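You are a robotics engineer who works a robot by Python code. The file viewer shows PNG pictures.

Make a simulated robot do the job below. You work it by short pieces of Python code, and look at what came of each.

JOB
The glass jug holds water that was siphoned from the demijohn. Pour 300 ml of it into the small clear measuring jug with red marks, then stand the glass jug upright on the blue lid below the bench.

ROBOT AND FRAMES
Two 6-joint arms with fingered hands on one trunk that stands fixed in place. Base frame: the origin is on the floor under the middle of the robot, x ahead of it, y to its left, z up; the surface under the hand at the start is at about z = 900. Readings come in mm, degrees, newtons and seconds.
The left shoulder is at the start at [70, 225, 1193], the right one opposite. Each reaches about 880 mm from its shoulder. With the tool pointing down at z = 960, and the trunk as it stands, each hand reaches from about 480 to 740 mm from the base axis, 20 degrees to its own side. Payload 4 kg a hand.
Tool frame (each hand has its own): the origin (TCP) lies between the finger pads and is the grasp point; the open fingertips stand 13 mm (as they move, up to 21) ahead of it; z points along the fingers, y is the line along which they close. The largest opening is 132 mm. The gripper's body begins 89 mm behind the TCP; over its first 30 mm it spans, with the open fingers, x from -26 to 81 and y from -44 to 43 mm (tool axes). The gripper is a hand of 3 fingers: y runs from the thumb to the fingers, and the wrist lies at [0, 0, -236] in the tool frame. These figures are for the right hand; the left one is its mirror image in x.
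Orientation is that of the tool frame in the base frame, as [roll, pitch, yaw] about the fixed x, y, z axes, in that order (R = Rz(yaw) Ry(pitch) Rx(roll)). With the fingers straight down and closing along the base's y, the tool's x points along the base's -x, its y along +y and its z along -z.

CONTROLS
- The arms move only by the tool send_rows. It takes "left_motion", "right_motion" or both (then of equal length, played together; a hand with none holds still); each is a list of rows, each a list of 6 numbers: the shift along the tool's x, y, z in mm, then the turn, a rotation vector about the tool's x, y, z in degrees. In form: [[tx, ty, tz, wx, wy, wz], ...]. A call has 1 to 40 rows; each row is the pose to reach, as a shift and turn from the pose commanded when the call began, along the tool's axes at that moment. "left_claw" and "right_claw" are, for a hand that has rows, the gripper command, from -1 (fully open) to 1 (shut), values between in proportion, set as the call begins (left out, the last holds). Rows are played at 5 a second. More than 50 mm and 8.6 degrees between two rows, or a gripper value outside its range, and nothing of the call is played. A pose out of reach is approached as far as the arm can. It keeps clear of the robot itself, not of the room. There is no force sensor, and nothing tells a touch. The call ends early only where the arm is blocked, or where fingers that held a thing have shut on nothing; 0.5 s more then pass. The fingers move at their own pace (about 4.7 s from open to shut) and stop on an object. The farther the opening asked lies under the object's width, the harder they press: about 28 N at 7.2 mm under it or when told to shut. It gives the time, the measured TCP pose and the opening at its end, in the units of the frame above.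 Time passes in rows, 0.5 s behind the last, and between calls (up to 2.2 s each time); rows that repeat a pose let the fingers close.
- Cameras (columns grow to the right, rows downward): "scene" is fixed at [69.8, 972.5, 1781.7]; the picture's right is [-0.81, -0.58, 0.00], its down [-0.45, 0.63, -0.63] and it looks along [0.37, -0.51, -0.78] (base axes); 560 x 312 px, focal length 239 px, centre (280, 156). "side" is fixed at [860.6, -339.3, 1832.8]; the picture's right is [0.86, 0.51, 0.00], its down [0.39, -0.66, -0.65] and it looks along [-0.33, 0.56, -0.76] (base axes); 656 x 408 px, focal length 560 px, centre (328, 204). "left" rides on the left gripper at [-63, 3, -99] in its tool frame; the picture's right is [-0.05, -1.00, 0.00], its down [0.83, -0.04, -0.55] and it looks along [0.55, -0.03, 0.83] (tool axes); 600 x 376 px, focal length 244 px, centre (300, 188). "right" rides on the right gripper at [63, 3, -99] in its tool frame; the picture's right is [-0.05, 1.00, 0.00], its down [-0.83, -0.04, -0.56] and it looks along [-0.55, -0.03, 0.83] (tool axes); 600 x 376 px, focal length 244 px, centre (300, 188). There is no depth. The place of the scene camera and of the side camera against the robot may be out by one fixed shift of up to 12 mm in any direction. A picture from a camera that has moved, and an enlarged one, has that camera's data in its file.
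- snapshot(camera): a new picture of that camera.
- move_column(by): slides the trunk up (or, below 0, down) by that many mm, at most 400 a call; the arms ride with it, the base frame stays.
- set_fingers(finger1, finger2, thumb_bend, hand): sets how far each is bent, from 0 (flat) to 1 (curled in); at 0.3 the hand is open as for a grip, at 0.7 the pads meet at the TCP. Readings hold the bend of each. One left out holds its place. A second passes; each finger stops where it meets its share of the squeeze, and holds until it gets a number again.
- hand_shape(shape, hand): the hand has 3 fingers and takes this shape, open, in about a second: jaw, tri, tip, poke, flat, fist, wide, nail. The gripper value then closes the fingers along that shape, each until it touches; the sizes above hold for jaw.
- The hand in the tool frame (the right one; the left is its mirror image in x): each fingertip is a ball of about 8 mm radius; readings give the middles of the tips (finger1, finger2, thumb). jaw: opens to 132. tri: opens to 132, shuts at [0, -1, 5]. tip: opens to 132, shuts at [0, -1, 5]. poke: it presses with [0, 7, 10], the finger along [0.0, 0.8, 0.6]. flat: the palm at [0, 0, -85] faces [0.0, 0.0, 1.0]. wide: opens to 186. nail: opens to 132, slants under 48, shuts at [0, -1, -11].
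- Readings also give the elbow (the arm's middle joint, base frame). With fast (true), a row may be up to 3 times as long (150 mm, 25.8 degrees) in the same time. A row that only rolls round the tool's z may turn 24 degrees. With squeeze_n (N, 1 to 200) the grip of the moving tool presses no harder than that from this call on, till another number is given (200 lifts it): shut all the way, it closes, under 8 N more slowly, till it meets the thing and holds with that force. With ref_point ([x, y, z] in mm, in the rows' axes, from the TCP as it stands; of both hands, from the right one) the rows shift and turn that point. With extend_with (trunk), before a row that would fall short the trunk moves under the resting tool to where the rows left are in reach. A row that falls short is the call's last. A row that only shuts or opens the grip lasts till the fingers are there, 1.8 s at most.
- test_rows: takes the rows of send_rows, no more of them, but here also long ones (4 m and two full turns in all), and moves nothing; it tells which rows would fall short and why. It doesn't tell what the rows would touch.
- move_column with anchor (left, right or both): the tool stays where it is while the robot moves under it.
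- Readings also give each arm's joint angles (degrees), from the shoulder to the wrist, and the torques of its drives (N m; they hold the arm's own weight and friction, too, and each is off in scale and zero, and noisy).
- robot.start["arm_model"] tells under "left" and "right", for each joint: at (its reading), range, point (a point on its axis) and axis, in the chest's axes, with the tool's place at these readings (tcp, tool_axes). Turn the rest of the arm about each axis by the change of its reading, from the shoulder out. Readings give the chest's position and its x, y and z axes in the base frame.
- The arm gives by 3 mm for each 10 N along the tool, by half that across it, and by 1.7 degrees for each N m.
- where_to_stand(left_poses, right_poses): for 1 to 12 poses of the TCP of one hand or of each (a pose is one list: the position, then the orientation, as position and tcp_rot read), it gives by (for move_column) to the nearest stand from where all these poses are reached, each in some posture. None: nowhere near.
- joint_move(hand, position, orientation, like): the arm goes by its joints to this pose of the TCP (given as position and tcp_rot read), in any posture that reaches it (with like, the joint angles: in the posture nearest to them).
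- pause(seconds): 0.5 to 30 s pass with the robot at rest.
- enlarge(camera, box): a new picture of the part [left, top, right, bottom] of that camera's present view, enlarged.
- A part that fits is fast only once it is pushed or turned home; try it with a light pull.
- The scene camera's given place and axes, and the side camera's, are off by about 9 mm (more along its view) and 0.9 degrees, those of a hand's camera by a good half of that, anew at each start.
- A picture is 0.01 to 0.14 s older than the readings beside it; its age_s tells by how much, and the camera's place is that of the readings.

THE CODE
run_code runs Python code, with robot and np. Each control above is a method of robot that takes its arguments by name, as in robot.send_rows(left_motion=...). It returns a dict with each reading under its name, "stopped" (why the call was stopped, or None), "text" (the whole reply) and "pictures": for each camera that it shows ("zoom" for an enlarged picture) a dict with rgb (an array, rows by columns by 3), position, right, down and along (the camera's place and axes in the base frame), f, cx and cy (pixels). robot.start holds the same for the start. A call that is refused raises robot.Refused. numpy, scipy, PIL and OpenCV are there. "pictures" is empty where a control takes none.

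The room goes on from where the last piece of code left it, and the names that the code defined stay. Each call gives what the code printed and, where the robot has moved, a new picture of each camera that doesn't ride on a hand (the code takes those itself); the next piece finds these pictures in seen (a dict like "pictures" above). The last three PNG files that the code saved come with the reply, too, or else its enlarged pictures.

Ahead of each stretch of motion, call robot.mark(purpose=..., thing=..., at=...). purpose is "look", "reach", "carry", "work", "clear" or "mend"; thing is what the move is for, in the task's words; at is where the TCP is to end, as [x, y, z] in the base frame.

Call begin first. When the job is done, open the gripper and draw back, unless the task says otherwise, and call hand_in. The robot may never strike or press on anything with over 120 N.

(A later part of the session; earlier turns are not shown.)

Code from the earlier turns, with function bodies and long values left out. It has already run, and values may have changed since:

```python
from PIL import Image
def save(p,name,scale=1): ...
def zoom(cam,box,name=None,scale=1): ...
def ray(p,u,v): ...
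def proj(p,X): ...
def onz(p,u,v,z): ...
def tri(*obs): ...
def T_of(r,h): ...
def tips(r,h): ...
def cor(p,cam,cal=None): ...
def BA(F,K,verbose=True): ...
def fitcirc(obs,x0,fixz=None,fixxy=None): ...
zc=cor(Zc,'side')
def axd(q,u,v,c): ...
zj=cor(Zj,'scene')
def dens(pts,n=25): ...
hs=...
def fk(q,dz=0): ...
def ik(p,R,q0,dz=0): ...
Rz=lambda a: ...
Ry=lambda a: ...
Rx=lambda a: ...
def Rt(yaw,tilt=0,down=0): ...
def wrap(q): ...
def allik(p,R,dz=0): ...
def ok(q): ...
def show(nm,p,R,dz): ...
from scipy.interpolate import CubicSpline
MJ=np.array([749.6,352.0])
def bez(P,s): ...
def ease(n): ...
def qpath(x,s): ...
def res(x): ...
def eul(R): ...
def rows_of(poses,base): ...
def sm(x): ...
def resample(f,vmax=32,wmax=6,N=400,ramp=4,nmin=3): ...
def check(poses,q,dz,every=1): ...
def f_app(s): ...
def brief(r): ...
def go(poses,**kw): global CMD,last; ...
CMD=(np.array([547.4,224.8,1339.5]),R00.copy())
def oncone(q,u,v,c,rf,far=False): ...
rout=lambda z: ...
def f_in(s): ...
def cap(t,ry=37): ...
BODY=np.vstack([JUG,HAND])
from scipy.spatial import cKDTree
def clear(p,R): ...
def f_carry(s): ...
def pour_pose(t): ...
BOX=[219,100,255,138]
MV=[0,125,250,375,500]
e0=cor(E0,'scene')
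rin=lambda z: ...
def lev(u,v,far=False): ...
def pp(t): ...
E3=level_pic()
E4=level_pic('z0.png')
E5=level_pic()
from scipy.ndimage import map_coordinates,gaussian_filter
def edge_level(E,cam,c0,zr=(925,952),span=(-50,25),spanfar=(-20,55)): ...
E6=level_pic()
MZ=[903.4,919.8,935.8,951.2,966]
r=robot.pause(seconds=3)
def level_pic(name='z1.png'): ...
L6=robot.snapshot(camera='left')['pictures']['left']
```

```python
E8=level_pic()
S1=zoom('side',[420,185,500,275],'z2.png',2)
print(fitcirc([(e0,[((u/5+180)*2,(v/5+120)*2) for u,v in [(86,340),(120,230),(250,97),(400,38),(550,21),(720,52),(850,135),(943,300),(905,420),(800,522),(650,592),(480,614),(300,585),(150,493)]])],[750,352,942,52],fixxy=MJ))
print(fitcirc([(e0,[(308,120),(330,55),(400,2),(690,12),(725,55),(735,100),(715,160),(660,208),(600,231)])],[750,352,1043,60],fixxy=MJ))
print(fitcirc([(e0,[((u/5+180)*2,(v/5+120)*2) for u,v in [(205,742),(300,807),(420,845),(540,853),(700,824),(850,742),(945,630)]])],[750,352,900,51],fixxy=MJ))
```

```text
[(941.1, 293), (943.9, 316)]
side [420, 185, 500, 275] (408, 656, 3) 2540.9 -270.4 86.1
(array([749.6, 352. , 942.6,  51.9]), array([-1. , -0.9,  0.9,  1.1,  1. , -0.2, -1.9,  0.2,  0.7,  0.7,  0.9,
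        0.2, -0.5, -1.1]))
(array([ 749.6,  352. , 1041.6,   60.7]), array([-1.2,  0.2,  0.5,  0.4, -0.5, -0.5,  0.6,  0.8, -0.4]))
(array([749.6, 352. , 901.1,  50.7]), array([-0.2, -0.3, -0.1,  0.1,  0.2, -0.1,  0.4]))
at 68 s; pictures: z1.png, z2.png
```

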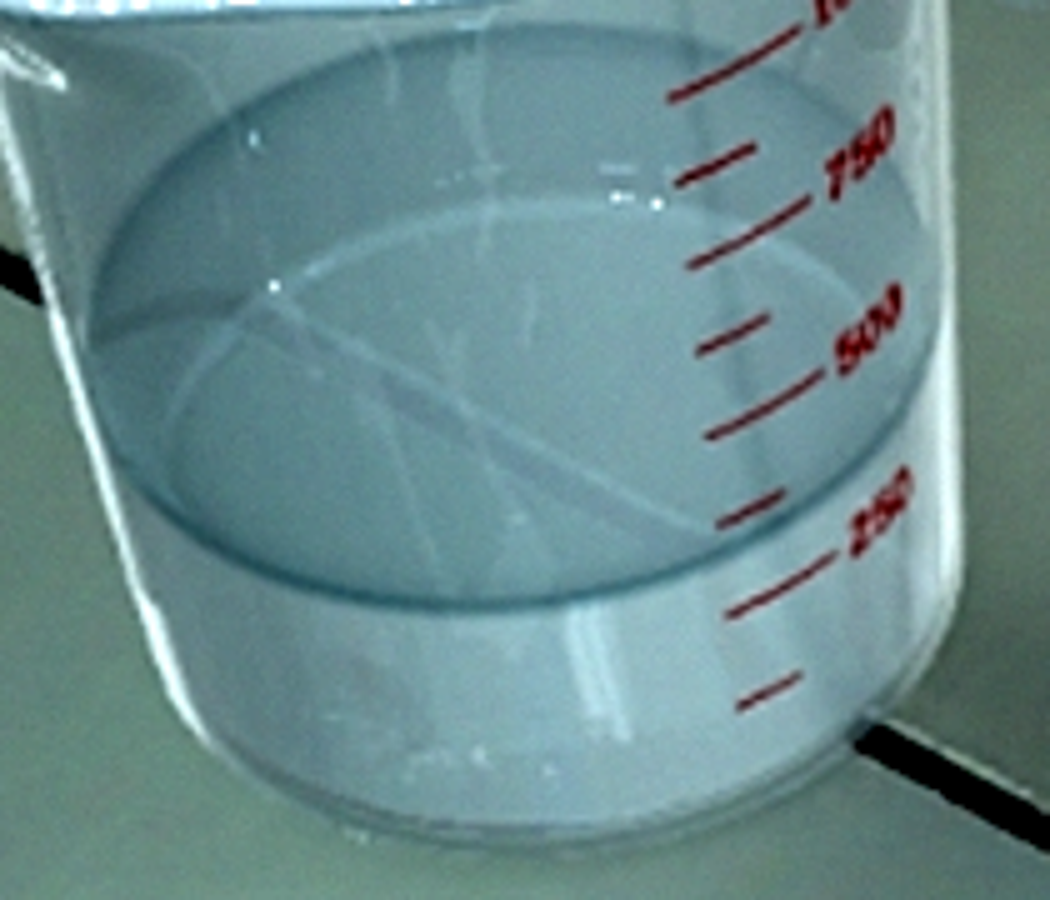

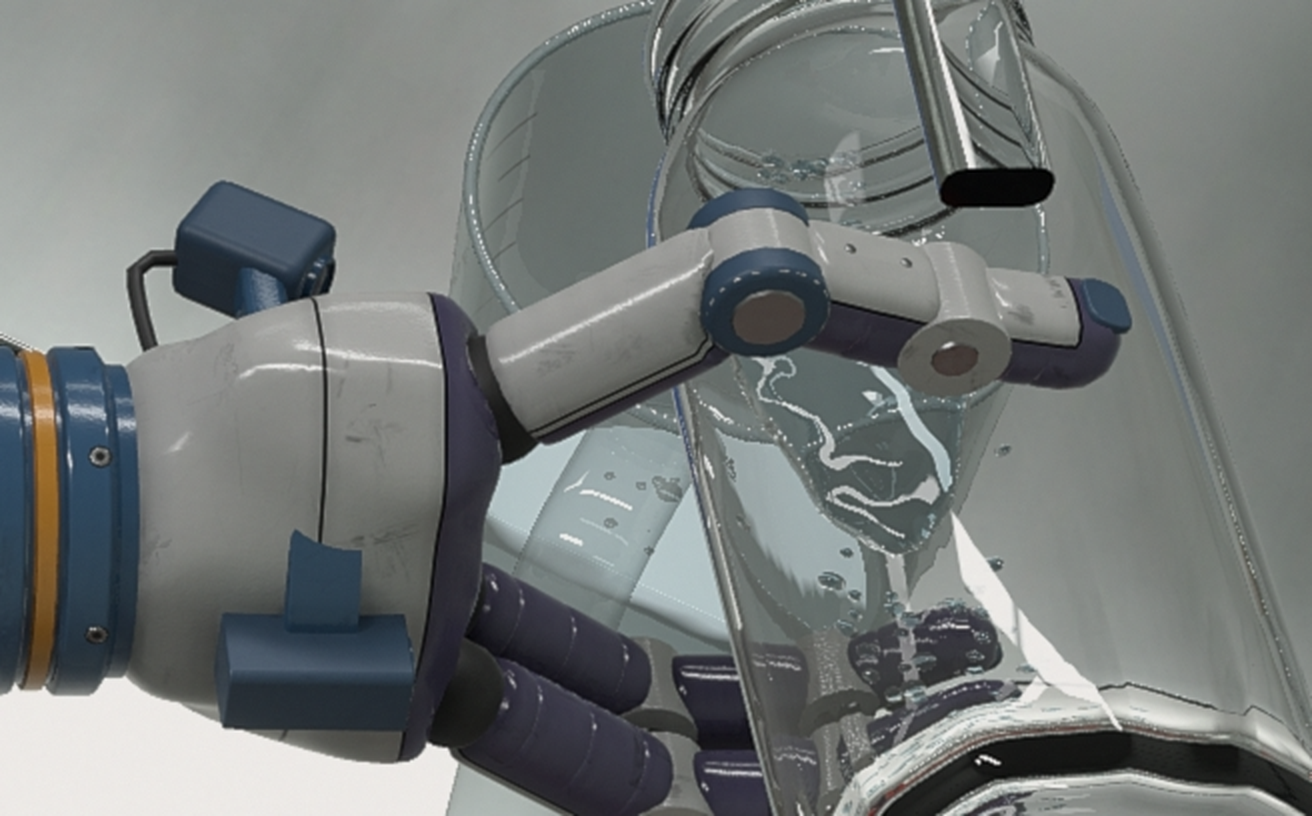

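```python
HOSE=dens([(554,648,1251),(531,649,1158),(485,667,1031),(458,679,961),(444,683,900),(433,686,874),(398,702,819),(365,715,774),(359,720,760),(362,713,745),(369,710,724),(373,717,703),(383,735,650),(396,745,570)],12)
HT=cKDTree(HOSE)
def clear2(p,R):
    B=BODY@R.T+p
    return (clear(p,R),round(float(HT.query(B)[0].min()-6)),round(float(np.hypot(np.maximum(0,449-B[:,0]),np.maximum(0,B[:,2]-900)).min())))
from scipy.interpolate import PchipInterpolator
def spl(W):
    W=np.array(W,float);d=np.r_[0,np.cumsum(np.hypot(np.linalg.norm(np.diff(W[:,:3],axis=0),axis=1),3*np.linalg.norm(np.diff(W[:,3:],axis=0),axis=1)))];d/=d[-1]
    cp=CubicSpline(d,W[:,:3],bc_type='natural');ca=PchipInterpolator(d,W[:,3:])
    return lambda s:(cp(s),Rt(*ca(s)))
W=[list(CMD[0])+[30,98],[812,248,1135,30,65],[770,275,1163,32,25],[670,340,1170,42,0],[520,450,1100,62,0],[380,560,1025,72,0],[305,650,950,66,0],[285,692,880,58,0]]
BACK=resample(spl(W),34,7,ramp=4);print(len(BACK),[clear2(*x) for x in BACK])
q=check(BACK,last['left_joint angles'],100,2)
print(robot.test_rows(left_motion=rows_of(BACK,CMD))['text'])
for dz in (-50,-70):
  for yaw in (52,58):
    show(f'lid {yaw}',[300,716,649],Rt(yaw),dz);show(' back',np.array([300,716,665])-100*Rz(yaw)[:,0],Rt(yaw),dz)
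```

```text
40 [(25, 364, 153), (29, 362, 154), (27, 361, 157), (26, 360, 157), (31, 356, 157), (33, 349, 159), (35, 344, 158), (32, 340, 156), (37, 338, 155), (42, 336, 156), (37, 336, 158), (27, 336, 162), (25, 334, 167), (27, 332, 172), (33, 328, 177), (37, 316, 181), (40, 301, 185), (40, 280, 185), (36, 257, 180), (32, 236, 173), (45, 217, 163), (66, 201, 152), (92, 184, 140), (110, 167, 127), (129, 151, 114), (153, 137, 101), (179, 127, 89), (206, 119, 77), (235, 110, 65), (263, 102, 52), (292, 92, 47), (320, 86, 54), (349, 82, 68), (376, 78, 84), (400, 72, 88), (421, 64, 94), (435, 53, 101), (444, 46, 105), (449, 41, 107), (450, 39, 107)]
0 [ 821.  234. 1123.] [0.87 0.5  0.  ] [108. -14.   0.  69.  51.  61. 162.] 0.0 
2 [ 820.  237. 1125.] [0.87 0.5  0.  ] [109. -13.   0.  70.  51.  61. 155.] 0.0 
4 [ 817.  242. 1129.] [0.87 0.5  0.  ] [110. -13.   0.  72.  50.  61. 143.] 0.0 
6 [ 811.  249. 1136.] [0.87 0.5  0.  ] [112. -13.   0.  75.  49.  62. 131.] 0.0 
8 [ 803.  255. 1144.] [0.86 0.5  0.  ] [114. -12.   0.  78.  49.  62. 119.] 0.0 
10 [ 790.  263. 1154.] [0.86 0.51 0.  ] [117. -12.   0.  83.  49.  63. 107.] 0.0 
12 [ 768.  276. 1164.] [0.85 0.53 0.  ] [121. -12.   0.  89.  48.  65.  97.] 0.0 
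14 [ 738.  295. 1171.] [0.82 0.57 0.  ] [124. -12.   0.  96.  49.  67.  88.] 0.0 
16 [ 702.  318. 1173.] [0.78 0.62 0.  ] [127. -11.   0. 103.  51.  71.  81.] 0.0 
18 [ 654.  351. 1166.] [0.72 0.69 0.  ] [129.  -9.   0. 111.  53.  76.  81.] 0.0 
20 [ 608.  384. 1149.] [0.64 0.77 0.  ] [127.  -6.   0. 116.  56.  81.  84.] 0.0 
22 [ 565.  417. 1126.] [0.55 0.84 0.  ] [124.  -2.   0. 118.  58.  87.  87.] 0.0 
24 [ 520.  450. 1100.] [0.47 0.88 0.  ] [119.   5.   0. 120.  58.  93.  91.] 0.0 
26 [ 472.  485. 1075.] [0.4  0.92 0.  ] [115.  14.   0. 122.  55. 100.  94.] 0.0 
28 [ 425.  521. 1051.] [0.34 0.94 0.  ] [111.  25.   0. 123.  49. 106.  96.] 0.0 
30 [ 379.  561. 1024.] [0.31 0.95 0.  ] [106.  39.   0. 123.  37. 112.  95.] 0.0 
32 [339. 604. 994.] [0.34 0.94 0.  ] [101.  54.   0. 119.  18. 115.  89.] 0.0 
34 [308. 646. 955.] [0.4  0.92 0.  ] [ 91.  60.   0. 111.   7. 111.  92.] 0.0 
36 [291. 677. 909.] [0.47 0.88 0.  ] [ 76.  53.   0.  99.   9. 106. 105.] 0.0 
38 [286. 690. 883.] [0.52 0.85 0.  ] [ 68.  49.   0.  91.  11. 103. 110.] 0.0 
39 [285. 692. 880.] [0.53 0.85 0.  ] [ 67.  49.   0.  90.  11. 103. 111.] 0.0 
every row is in reach
left fingertips at the last pose, as now bent (base frame): [[246.0, 721.0, 892.0], [246.0, 721.0, 868.0], [324.0, 670.0, 880.0]]
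lid 52 -50 [300 716 649] [([44, 37, 0, 61, 22, 90, 118], 'ok'), ([44, 37, 0, 61, -158, -90, -62], 'ok')]
 back -50 [238. 637. 665.] [([46, 34, 0, 80, -155, -107, -56], 'ok'), ([46, 34, 0, 80, 25, 107, 124], 'ok')]
lid 58 -50 [300 716 649] [([47, 36, 0, 63, -152, -87, -64], 'ok'), ([47, 36, 0, 63, 28, 87, 116], 'ok')]
 back -50 [247. 631. 665.] [([50, 32, 0, 83, -148, -104, -58], 'ok'), ([50, 32, 0, 83, 32, 104, 122], 'ok')]
lid 52 -70 [300 716 649] [([49, 40, 0, 67, 18, 93, 118], 'ok'), ([49, 40, 0, 67, -162, -93, -62], 'ok')]
 back -70 [238. 637. 665.] [([50, 37, 0, 86, -158, -110, -57], 'ok'), ([50, 37, 0, 86, 22, 110, 123], 'ok')]
lid 58 -70 [300 716 649] [([52, 39, 0, 69, -156, -90, -64], 'ok'), ([52, 39, 0, 69, 24, 90, 116], 'ok')]
 back -70 [247. 631. 665.] [([54, 34, 0, 88, -151, -107, -58], 'ok'), ([54, 34, 0, 88, 29, 107, 122], 'ok')]
at 68 s; pictures: scene, side
```

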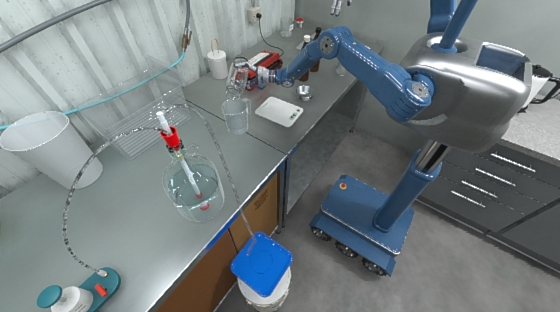

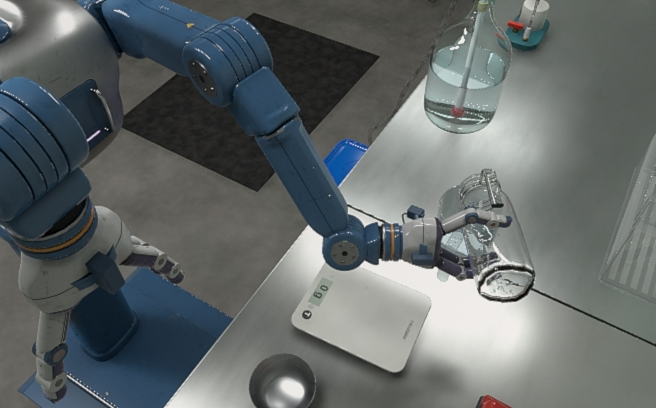

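```python
W=[list(CMD[0])+[30,98],[812,248,1137,30,65],[770,275,1166,32,25],[670,340,1172,42,0],[520,455,1102,60,0],[385,575,1028,68,0],[315,660,955,63,0],[287,695,880,57,0]]
BACK=resample(spl(W),34.5,7,ramp=4);cl=np.array([clear2(*x) for x in BACK]);print(len(BACK),cl.min(0))
q=np.array(last['left_joint angles']);Q=[]
for p,R in BACK: q,e=ik(p,R,q,100);Q.append(q)
print(np.min(Q,0).round(),np.max(Q,0).round())
tx=robot.test_rows(left_motion=rows_of(BACK,CMD))['text'];print(tx)
assert len(BACK)<=40 and cl.min()>=22 and tx.startswith('every row') and np.max(Q,0)[5]<113.5
robot.mark(purpose='carry',thing='glass jug',at=[300,716,649])
r=go(BACK);r7=r
L7=robot.snapshot(camera='left')['pictures']['left'];save(L7,'l.png',2)
S1=zoom('side',[420,175,520,290],'z2.png',2)
S2=zoom('scene',[205,170,315,300],'z3.png',2)
```

```text
39 [25 37 47]
[ 66. -14.   0.  69.  -3.  61.  79.] [129.  67.   0. 124.  55. 115. 162.]
every row is in reach
left fingertips at the last pose, as now bent (base frame): [[248.0, 725.0, 892.0], [248.0, 725.0, 868.0], [326.0, 672.0, 880.0]]
Traceback (most recent call last):
  File "code36", line 7, in <module>
    assert len(BACK)<=40 and cl.min()>=22 and tx.startswith('every row') and np.max(Q,0)[5]<113.5
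           ^^^^^^^^^^^^^^^^^^^^^^^^^^^^^^^^^^^^^^^^^^^^^^^^^^^^^^^^^^^^^^^^^^^^^^^^^^^^^^^^^^^^^^
AssertionError
at 68 s; pictures: scene, side
```

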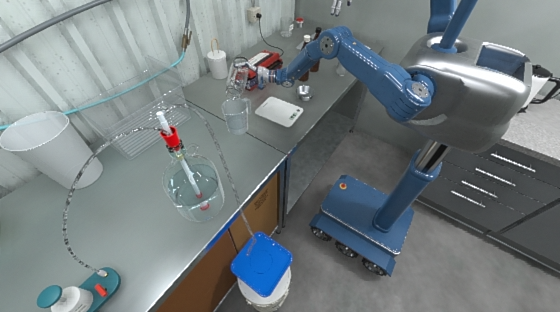

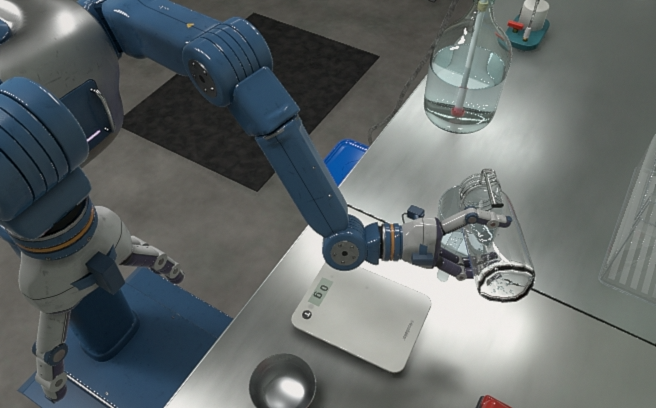

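```python
W=[list(CMD[0])+[30,98,0],[812,248,1137,30,65,0],[770,275,1166,32,25,0],[670,340,1172,42,0,0],[520,455,1102,61,0,1],[385,572,1028,71,0,4],[315,658,955,66,0,3],[287,695,880,57,0,0]]
BACK=resample(spl(W),34.5,7,ramp=4);cl=np.array([clear2(*x) for x in BACK]);print(len(BACK),cl.min(0))
q=np.array(last['left_joint angles']);Q=[]
for p,R in BACK: q,e=ik(p,R,q,100);Q.append(q)
print(np.min(Q,0).round(),np.max(Q,0).round())
tx=robot.test_rows(left_motion=rows_of(BACK,CMD))['text'];print(tx)
assert len(BACK)<=40 and cl.min()>=22 and tx.startswith('every row') and np.max(Q,0)[5]<113.5
robot.mark(purpose='carry',thing='glass jug',at=[300,716,649])
r=go(BACK);r7=r
L7=robot.snapshot(camera='left')['pictures']['left'];save(L7,'l.png',2)
S1=zoom('side',[420,175,520,290],'z2.png',2)
S2=zoom('scene',[205,170,315,300],'z3.png',2)
```

```text
40 [25 37 47]
[ 66. -14.   0.  69.  -1.  61.  76.] [129.  70.   0. 125.  56. 112. 162.]
every row is in reach
left fingertips at the last pose, as now bent (base frame): [[248.0, 725.0, 892.0], [248.0, 725.0, 868.0], [326.0, 672.0, 880.0]]
t 76.0 stopped None pos [284.6, 695.2, 881.5] w 75.2 q [66.7, 50.4, 0.0, 90.0, 9.0, 103.1, 110.8] tq [6.97, 6.53, 0.19, -1.2, 0.84, 2.19, -0.03] chest [25.5, 0.4, 1293.8]
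 err [-2.4  0.2  1.5] [-0.  -0.   0.1] bend [0.47, 0.47, 0.48]
side [420, 175, 520, 290] (408, 656, 3) 1988.5 -175.8 102.9
scene [205, 170, 315, 300] (312, 560, 3) 573.1 328.0 -33.6
at 78 s; pictures: scene, side, l.png, z2.png, z3.png
```

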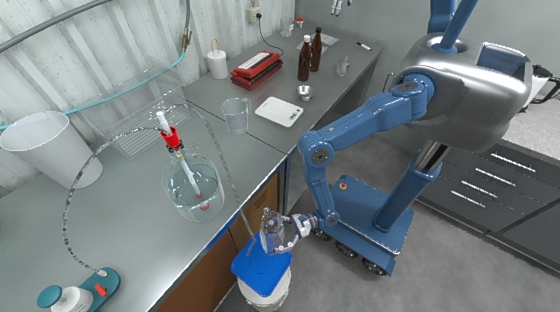

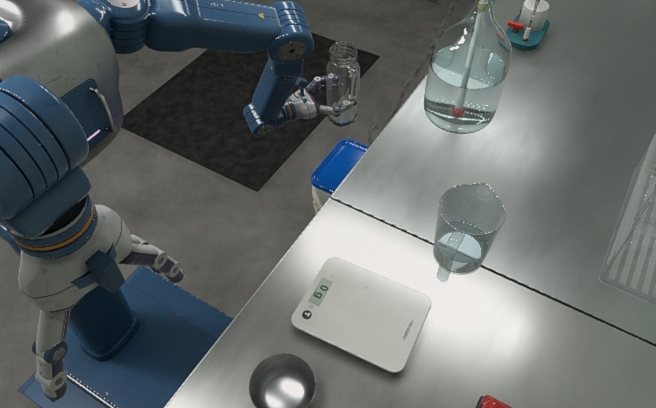

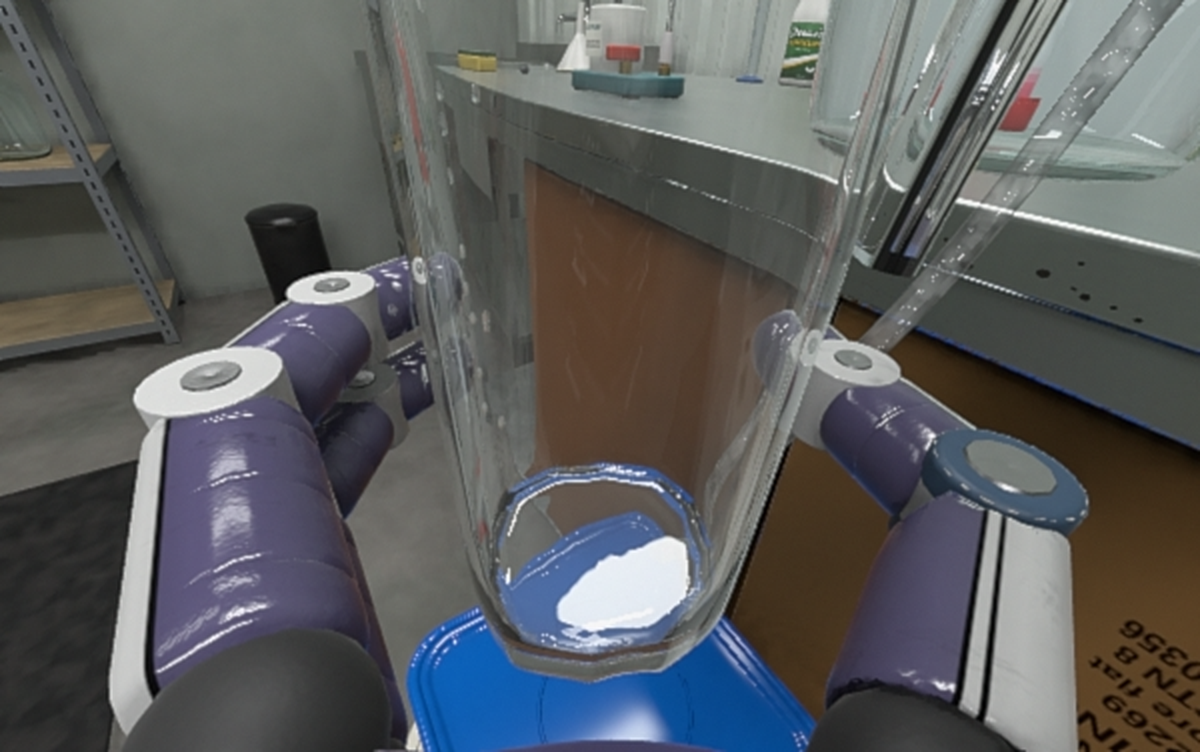

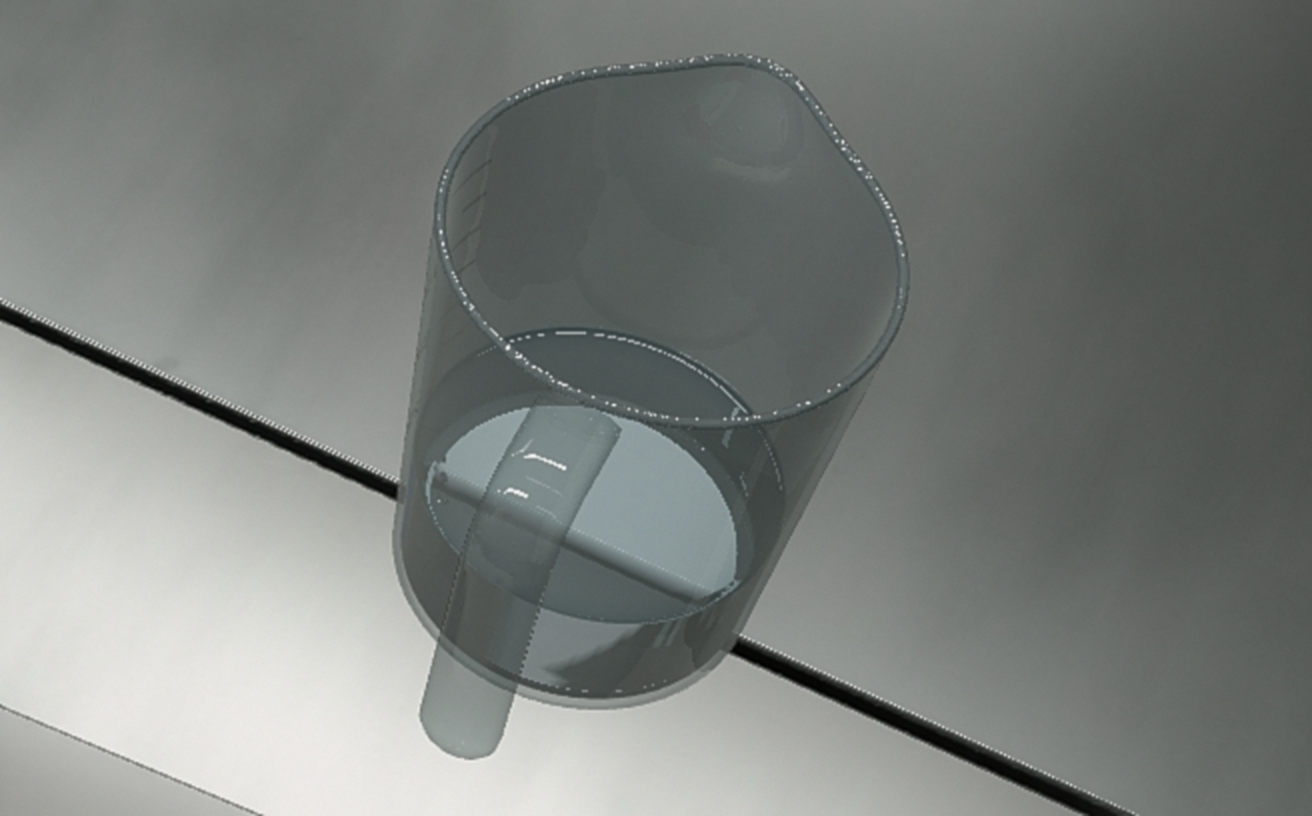

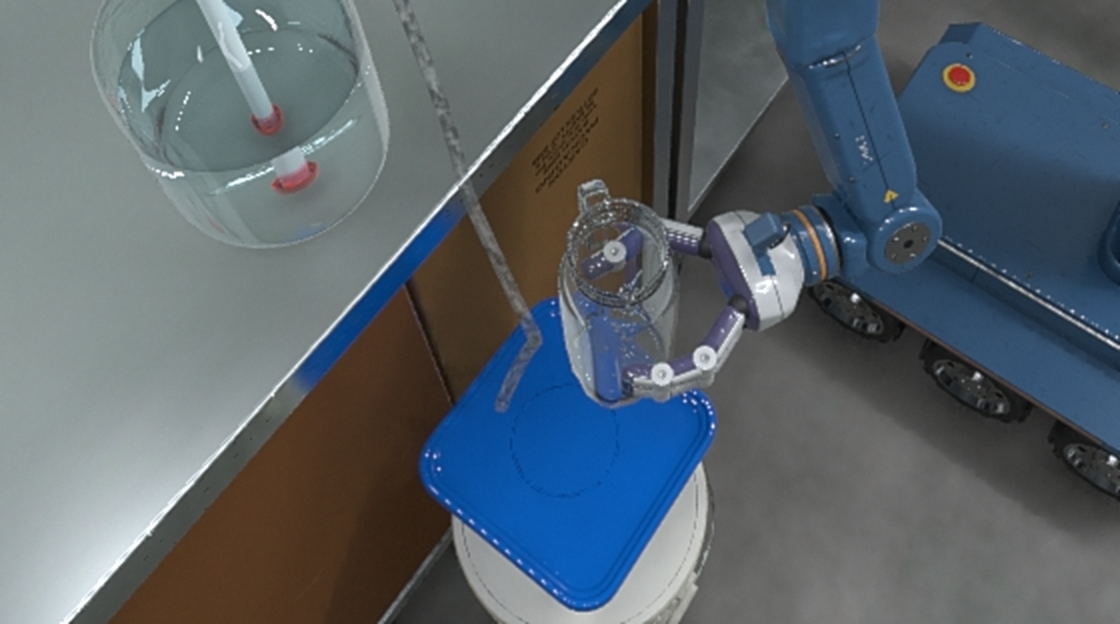

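```python
s1=cor(S1,'side')
print('level',fitcirc([(s1,[(510,335),(570,327),(640,338),(710,372),(765,430),(786,500),(745,580),(690,614),(630,622),(560,611),(455,550)])],[750,352,942,52],fixxy=[749.7,352.7]))
LZ=zoom('left',[190,270,420,376],'z1.png',2)
S3=zoom('side',[290,30,400,200],'z2.png',2)
S4=zoom('side',[350,180,430,260],'z3.png',2)
```

```text
level (array([749.7, 352.7, 942.5,  50.4]), array([ 0.7,  0.2, -0.3, -0.4, -0.2,  0.2, -0.7,  0.2, -0.1, -0.4,  0.7]))
left [190, 270, 420, 376] (376, 600, 3) 637.1 287.0 -114.4
side [290, 30, 400, 200] (408, 656, 3) 1345.2 287.2 417.6
side [350, 180, 430, 260] (408, 656, 3) 2858.5 11.8 122.4
at 78 s; pictures: z1.png, z2.png, z3.png
```

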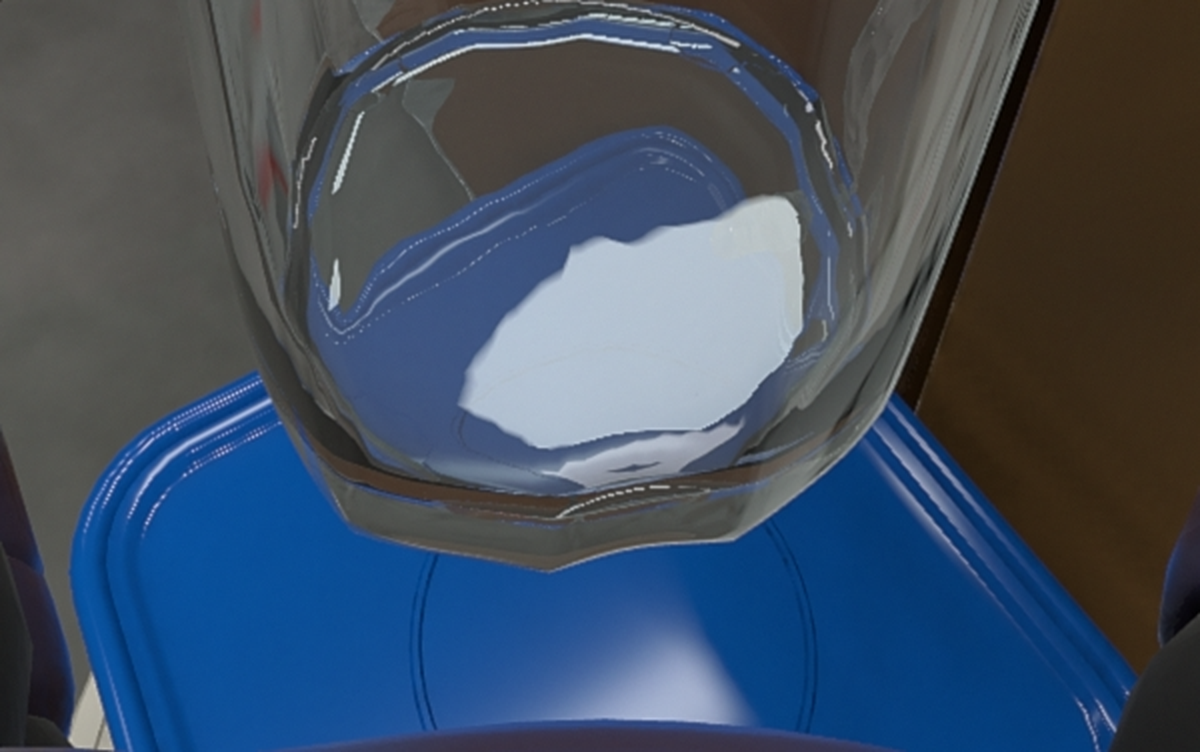

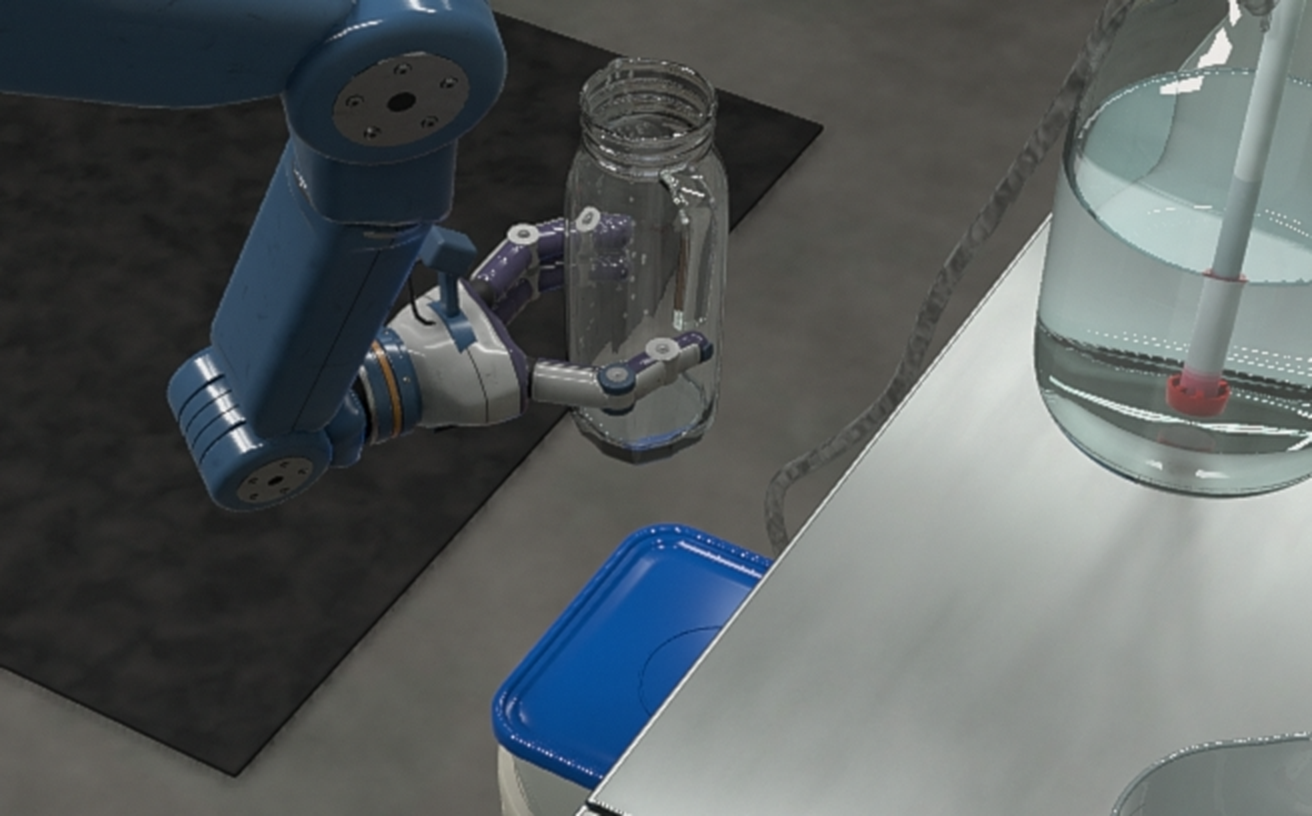

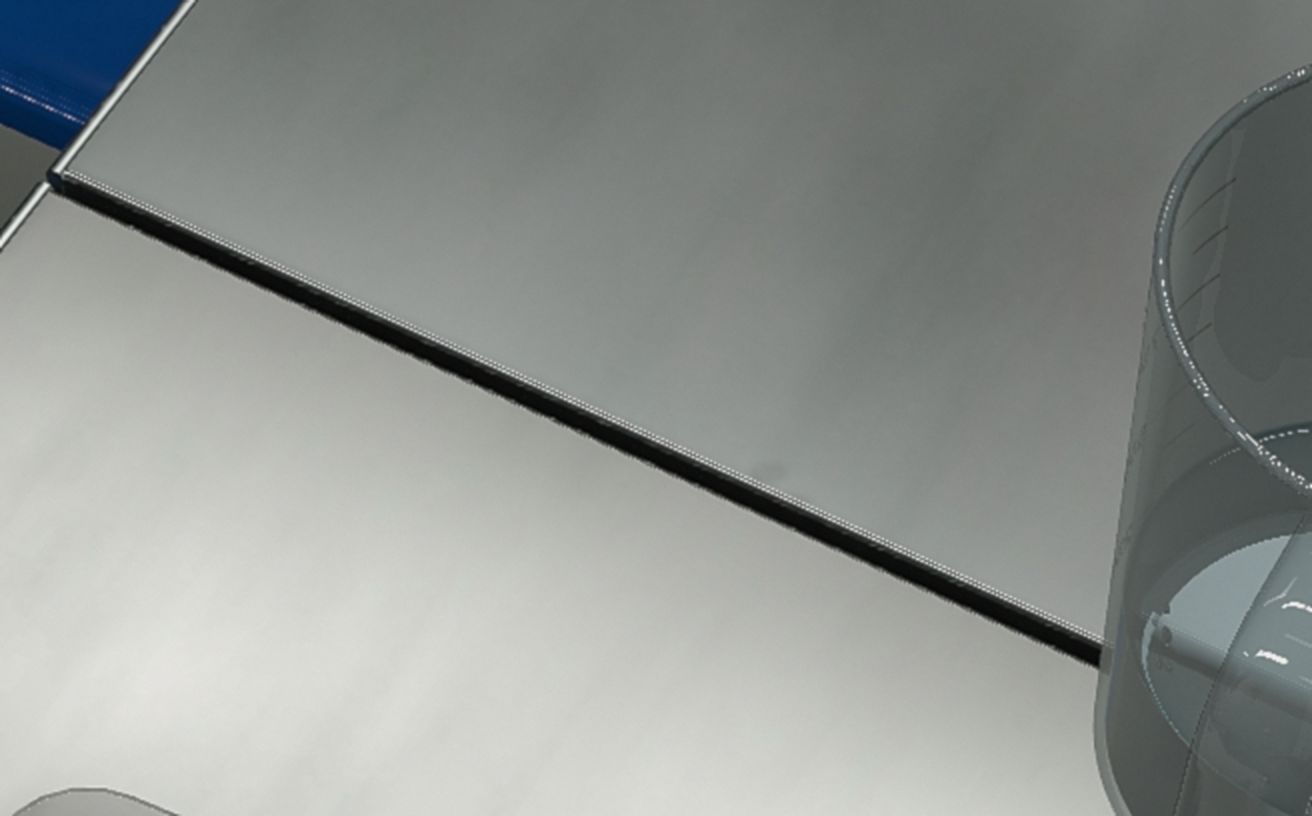

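```python
lz=cor(LZ,'left')
RO=[(zj,[(454,292),(480,222),(555,188),(625,215),(652,285),(620,365),(550,396),(480,366)]),(zc,[(806,291),(750,299),(700,325),(672,360),(666,395),(685,442)]),(lz,[(430,555),(411,640),(422,725),(772,520),(803,580),(817,650),(808,730)])]
print('ring',fitcirc(RO,[330,720,560,55]))
cl=[clear2(CMD[0]-[0,0,d],CMD[1])[1] for d in range(0,170,20)];print(cl)
assert min(cl)>15
robot.mark(purpose='carry',thing='glass jug',at=[300,716,649])
r=robot.move_column(by=-160);last=r;CMD=(CMD[0]-[0,0,160],CMD[1]);brief(r);r8=r
L8=robot.snapshot(camera='left')['pictures']['left'];save(L8,'l.png',2)
S3=zoom('side',[295,70,395,200],'z2.png',2)
S2=zoom('scene',[225,210,305,300],'z3.png',2)
```

```text
ring (array([328. , 727.3, 562.9,  54.3]), array([-0. ,  0.3, -1.4, -0.3, -0.4,  0.4,  0.8,  0.7,  0.1,  0.3,  0.7,
        1.1,  0.8,  0.1, -2.1, -1.3, -0.7, -0.2,  0.3,  0.4,  0.3]))
[37, 30, 28, 28, 28, 28, 28, 28, 28]
t 80.0 stopped None pos [285.6, 695.6, 723.1] w 75.2 q [66.9, 50.1, 0.0, 89.8, 9.3, 102.8, 110.6] tq [6.42, 5.78, 0.16, -1.64, 0.96, 2.19, 0.04] chest [21.5, 0.8, 1132.9]
 err [-1.4  0.6  3.1] [-0.09  0.04 -0.1 ] bend [0.47, 0.47, 0.48]
side [295, 70, 395, 200] (408, 656, 3) 1759.1 274.6 420.6
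scene [225, 210, 305, 300] (312, 560, 3) 827.8 332.0 -187.2
at 80 s; pictures: scene, side, l.png, z2.png, z3.png
```

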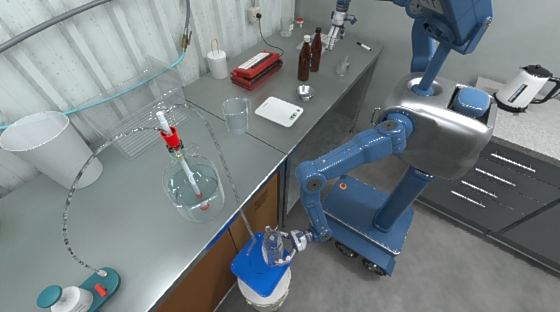

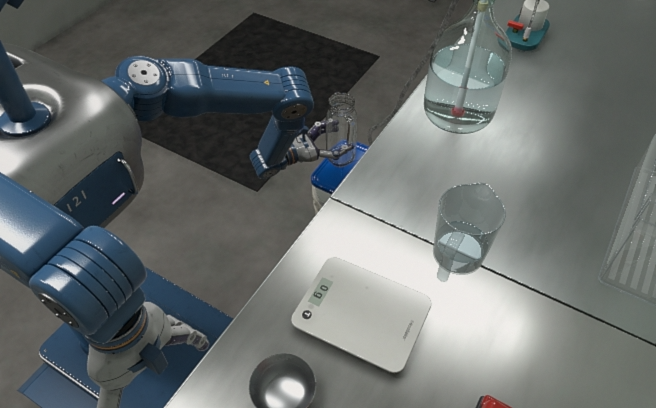

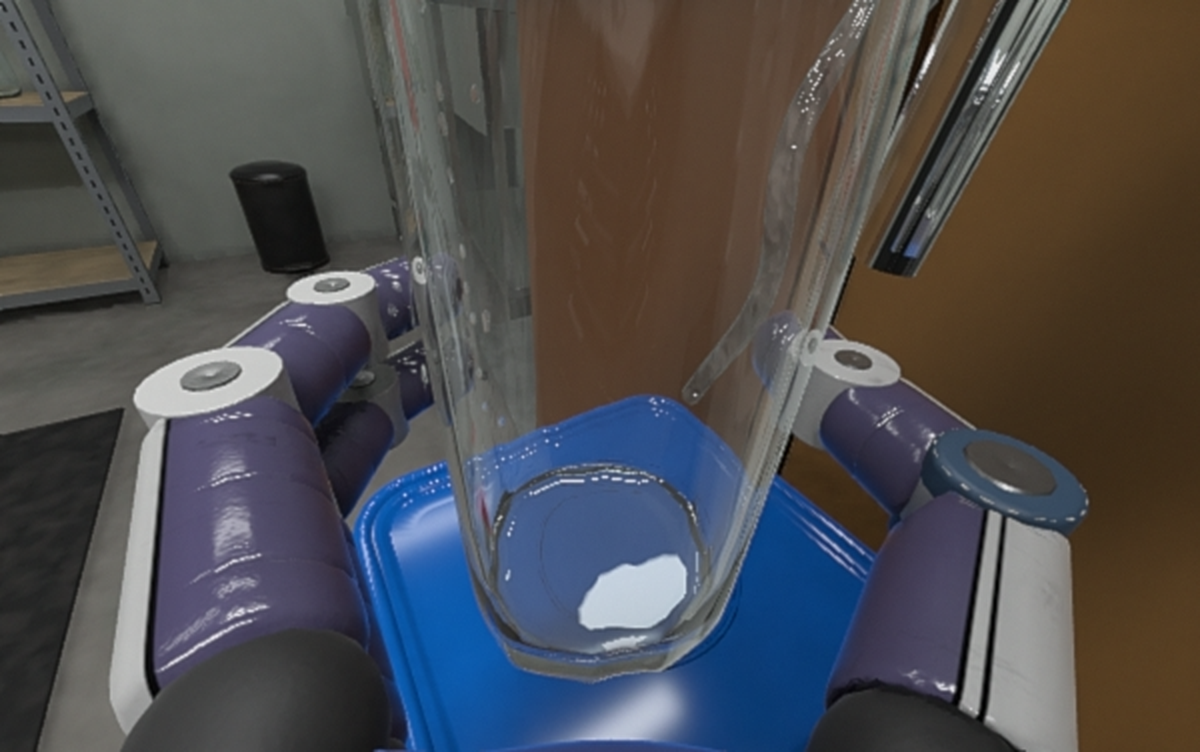

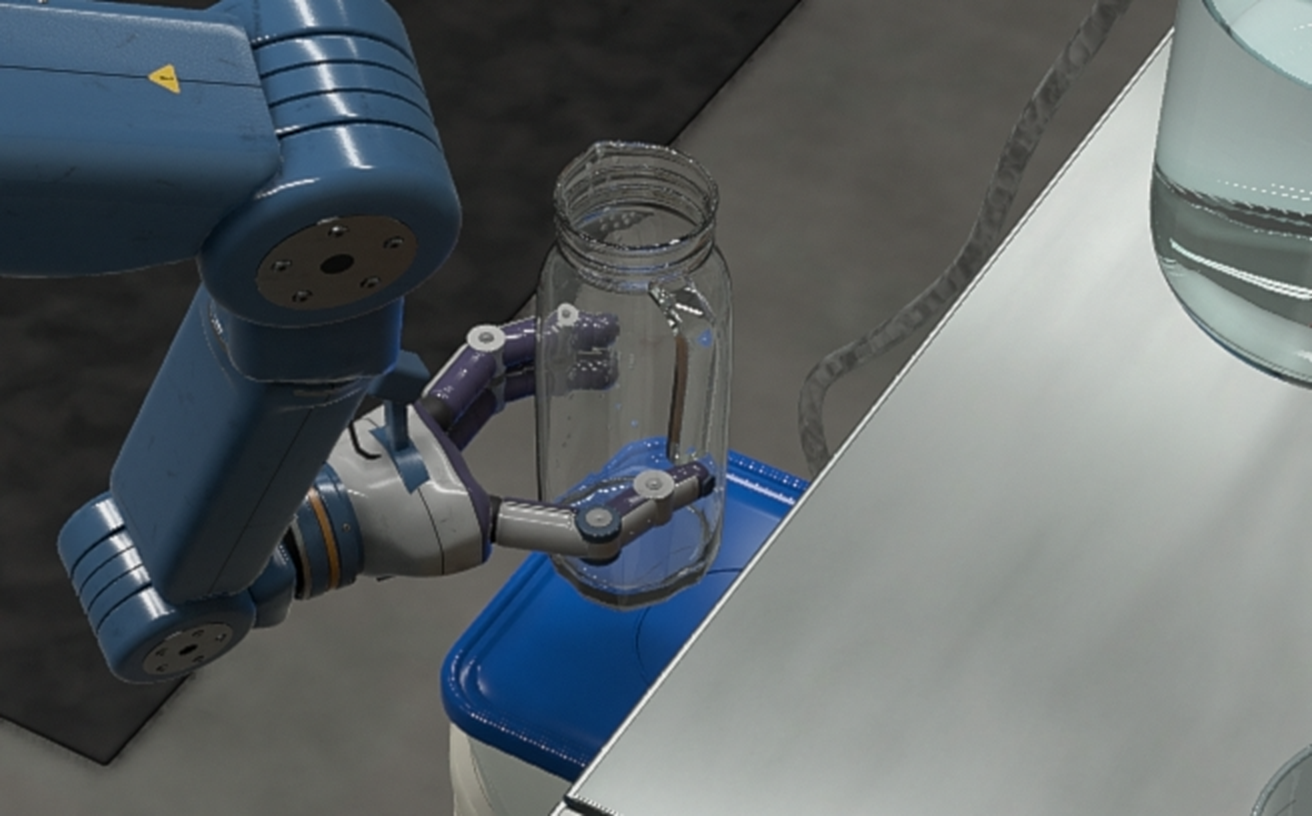

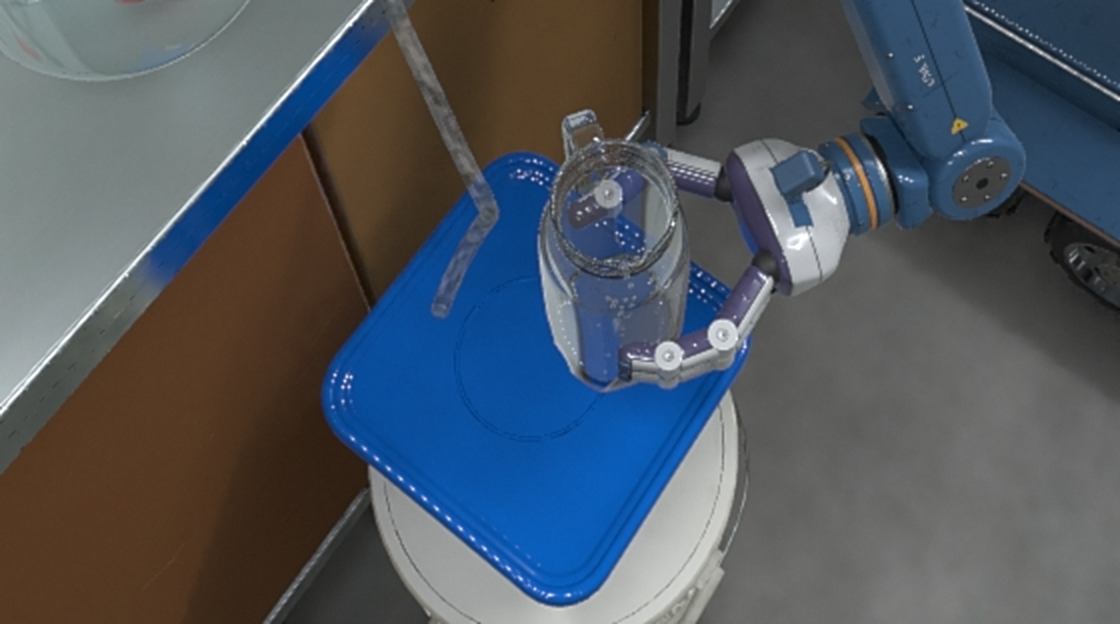

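```python
l8=cor(L8,'left')
for u,v in [(850,25),(805,110),(780,220),(755,315),(692,395)]:
    print(min([tri((l8,u/2,v/2),(s,p[0]/2,p[1]/2)) for s,p in hs],key=lambda t:t[1][0]))
pa=CMD[0].copy();pt=np.array([305,725,648.])
DN=resample(lambda s:(bez([pa,[302,720,700],[305,725,680],pt+[0,0,5]],s),Rt(57-5*sm(s*1.4))),14,3,ramp=2)+[(pt+[0,0,d],Rt(52)) for d in (2.8,1.2,0)]
cl=[clear2(*x)[1] for x in DN];print(cl);assert min(cl)>=10
r=go(DN)
for i in range(4):
    if r['left_joint torques'][5]<1.45 or r['stopped']: break
    r=go([(CMD[0]-[0,0,1.3],CMD[1])])
L9=robot.snapshot(camera='left')['pictures']['left'];save(L9,'l.png',2)
S3=zoom('side',[295,80,395,200],'z2.png',2)
S2=zoom('scene',[225,210,305,300],'z3.png',2)
```

```text
(array([371.1, 713.4, 790.8]), [0.5, 0.5])
(array([363.4, 715.3, 769.9]), [0.6, 0.6])
(array([365.1, 716.4, 736.8]), [0.1, 0.1])
(array([374.2, 724.1, 695.5]), [0.0, 0.0])
(array([379.6, 754.7, 634. ]), [0.0, 0.0])
[26, 21, 16, 12, 9, 7, 8, 11, 12, 13, 13, 13]
Traceback (most recent call last):
  File "code40", line 6, in <module>
    cl=[clear2(*x)[1] for x in DN];print(cl);assert min(cl)>=10
                                                    ^^^^^^^^^^^
AssertionError
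at 80 s; pictures: none, as the robot has not moved
```

```python
pt=np.array([301,725,648.])
DN=resample(lambda s:(bez([pa,[296,718,700],[301,725,678],pt+[0,0,5]],s),Rt(57-5*sm(s*1.4))),14,3,ramp=2)+[(pt+[0,0,d],Rt(52)) for d in (2.8,1.2,0)]
cl=[clear2(*x)[1] for x in DN];print(cl);assert min(cl)>=10
robot.mark(purpose='carry',thing='glass jug',at=pt.tolist())
r=go(DN)
for i in range(4):
    if r['left_joint torques'][5]<1.45 or r['stopped']: break
    r=go([(CMD[0]-[0,0,1.3],CMD[1])])
L9=robot.snapshot(camera='left')['pictures']['left'];save(L9,'l.png',2)
S3=zoom('side',[295,80,395,200],'z2.png',2)
S2=zoom('scene',[225,210,305,300],'z3.png',2)
```

```text
[26, 22, 17, 14, 12, 12, 14, 15, 16, 17, 17]
t 82.5 stopped None pos [300.3, 724.7, 652.6] w 75.2 q [46.4, 39.4, 0.0, 62.7, 19.5, 90.2, 118.3] tq [3.57, 4.67, 0.23, 0.63, -0.52, -0.35, -0.02] chest [21.4, -0.6, 1132.5]
 err [-0.7 -0.3  4.6] [ 0.24 -0.32  0.2 ] bend [0.47, 0.47, 0.48]
side [295, 80, 395, 200] (408, 656, 3) 1905.7 270.2 421.6
scene [225, 210, 305, 300] (312, 560, 3) 827.8 332.0 -187.2
at 82 s; pictures: scene, side, l.png, z2.png, z3.png
```

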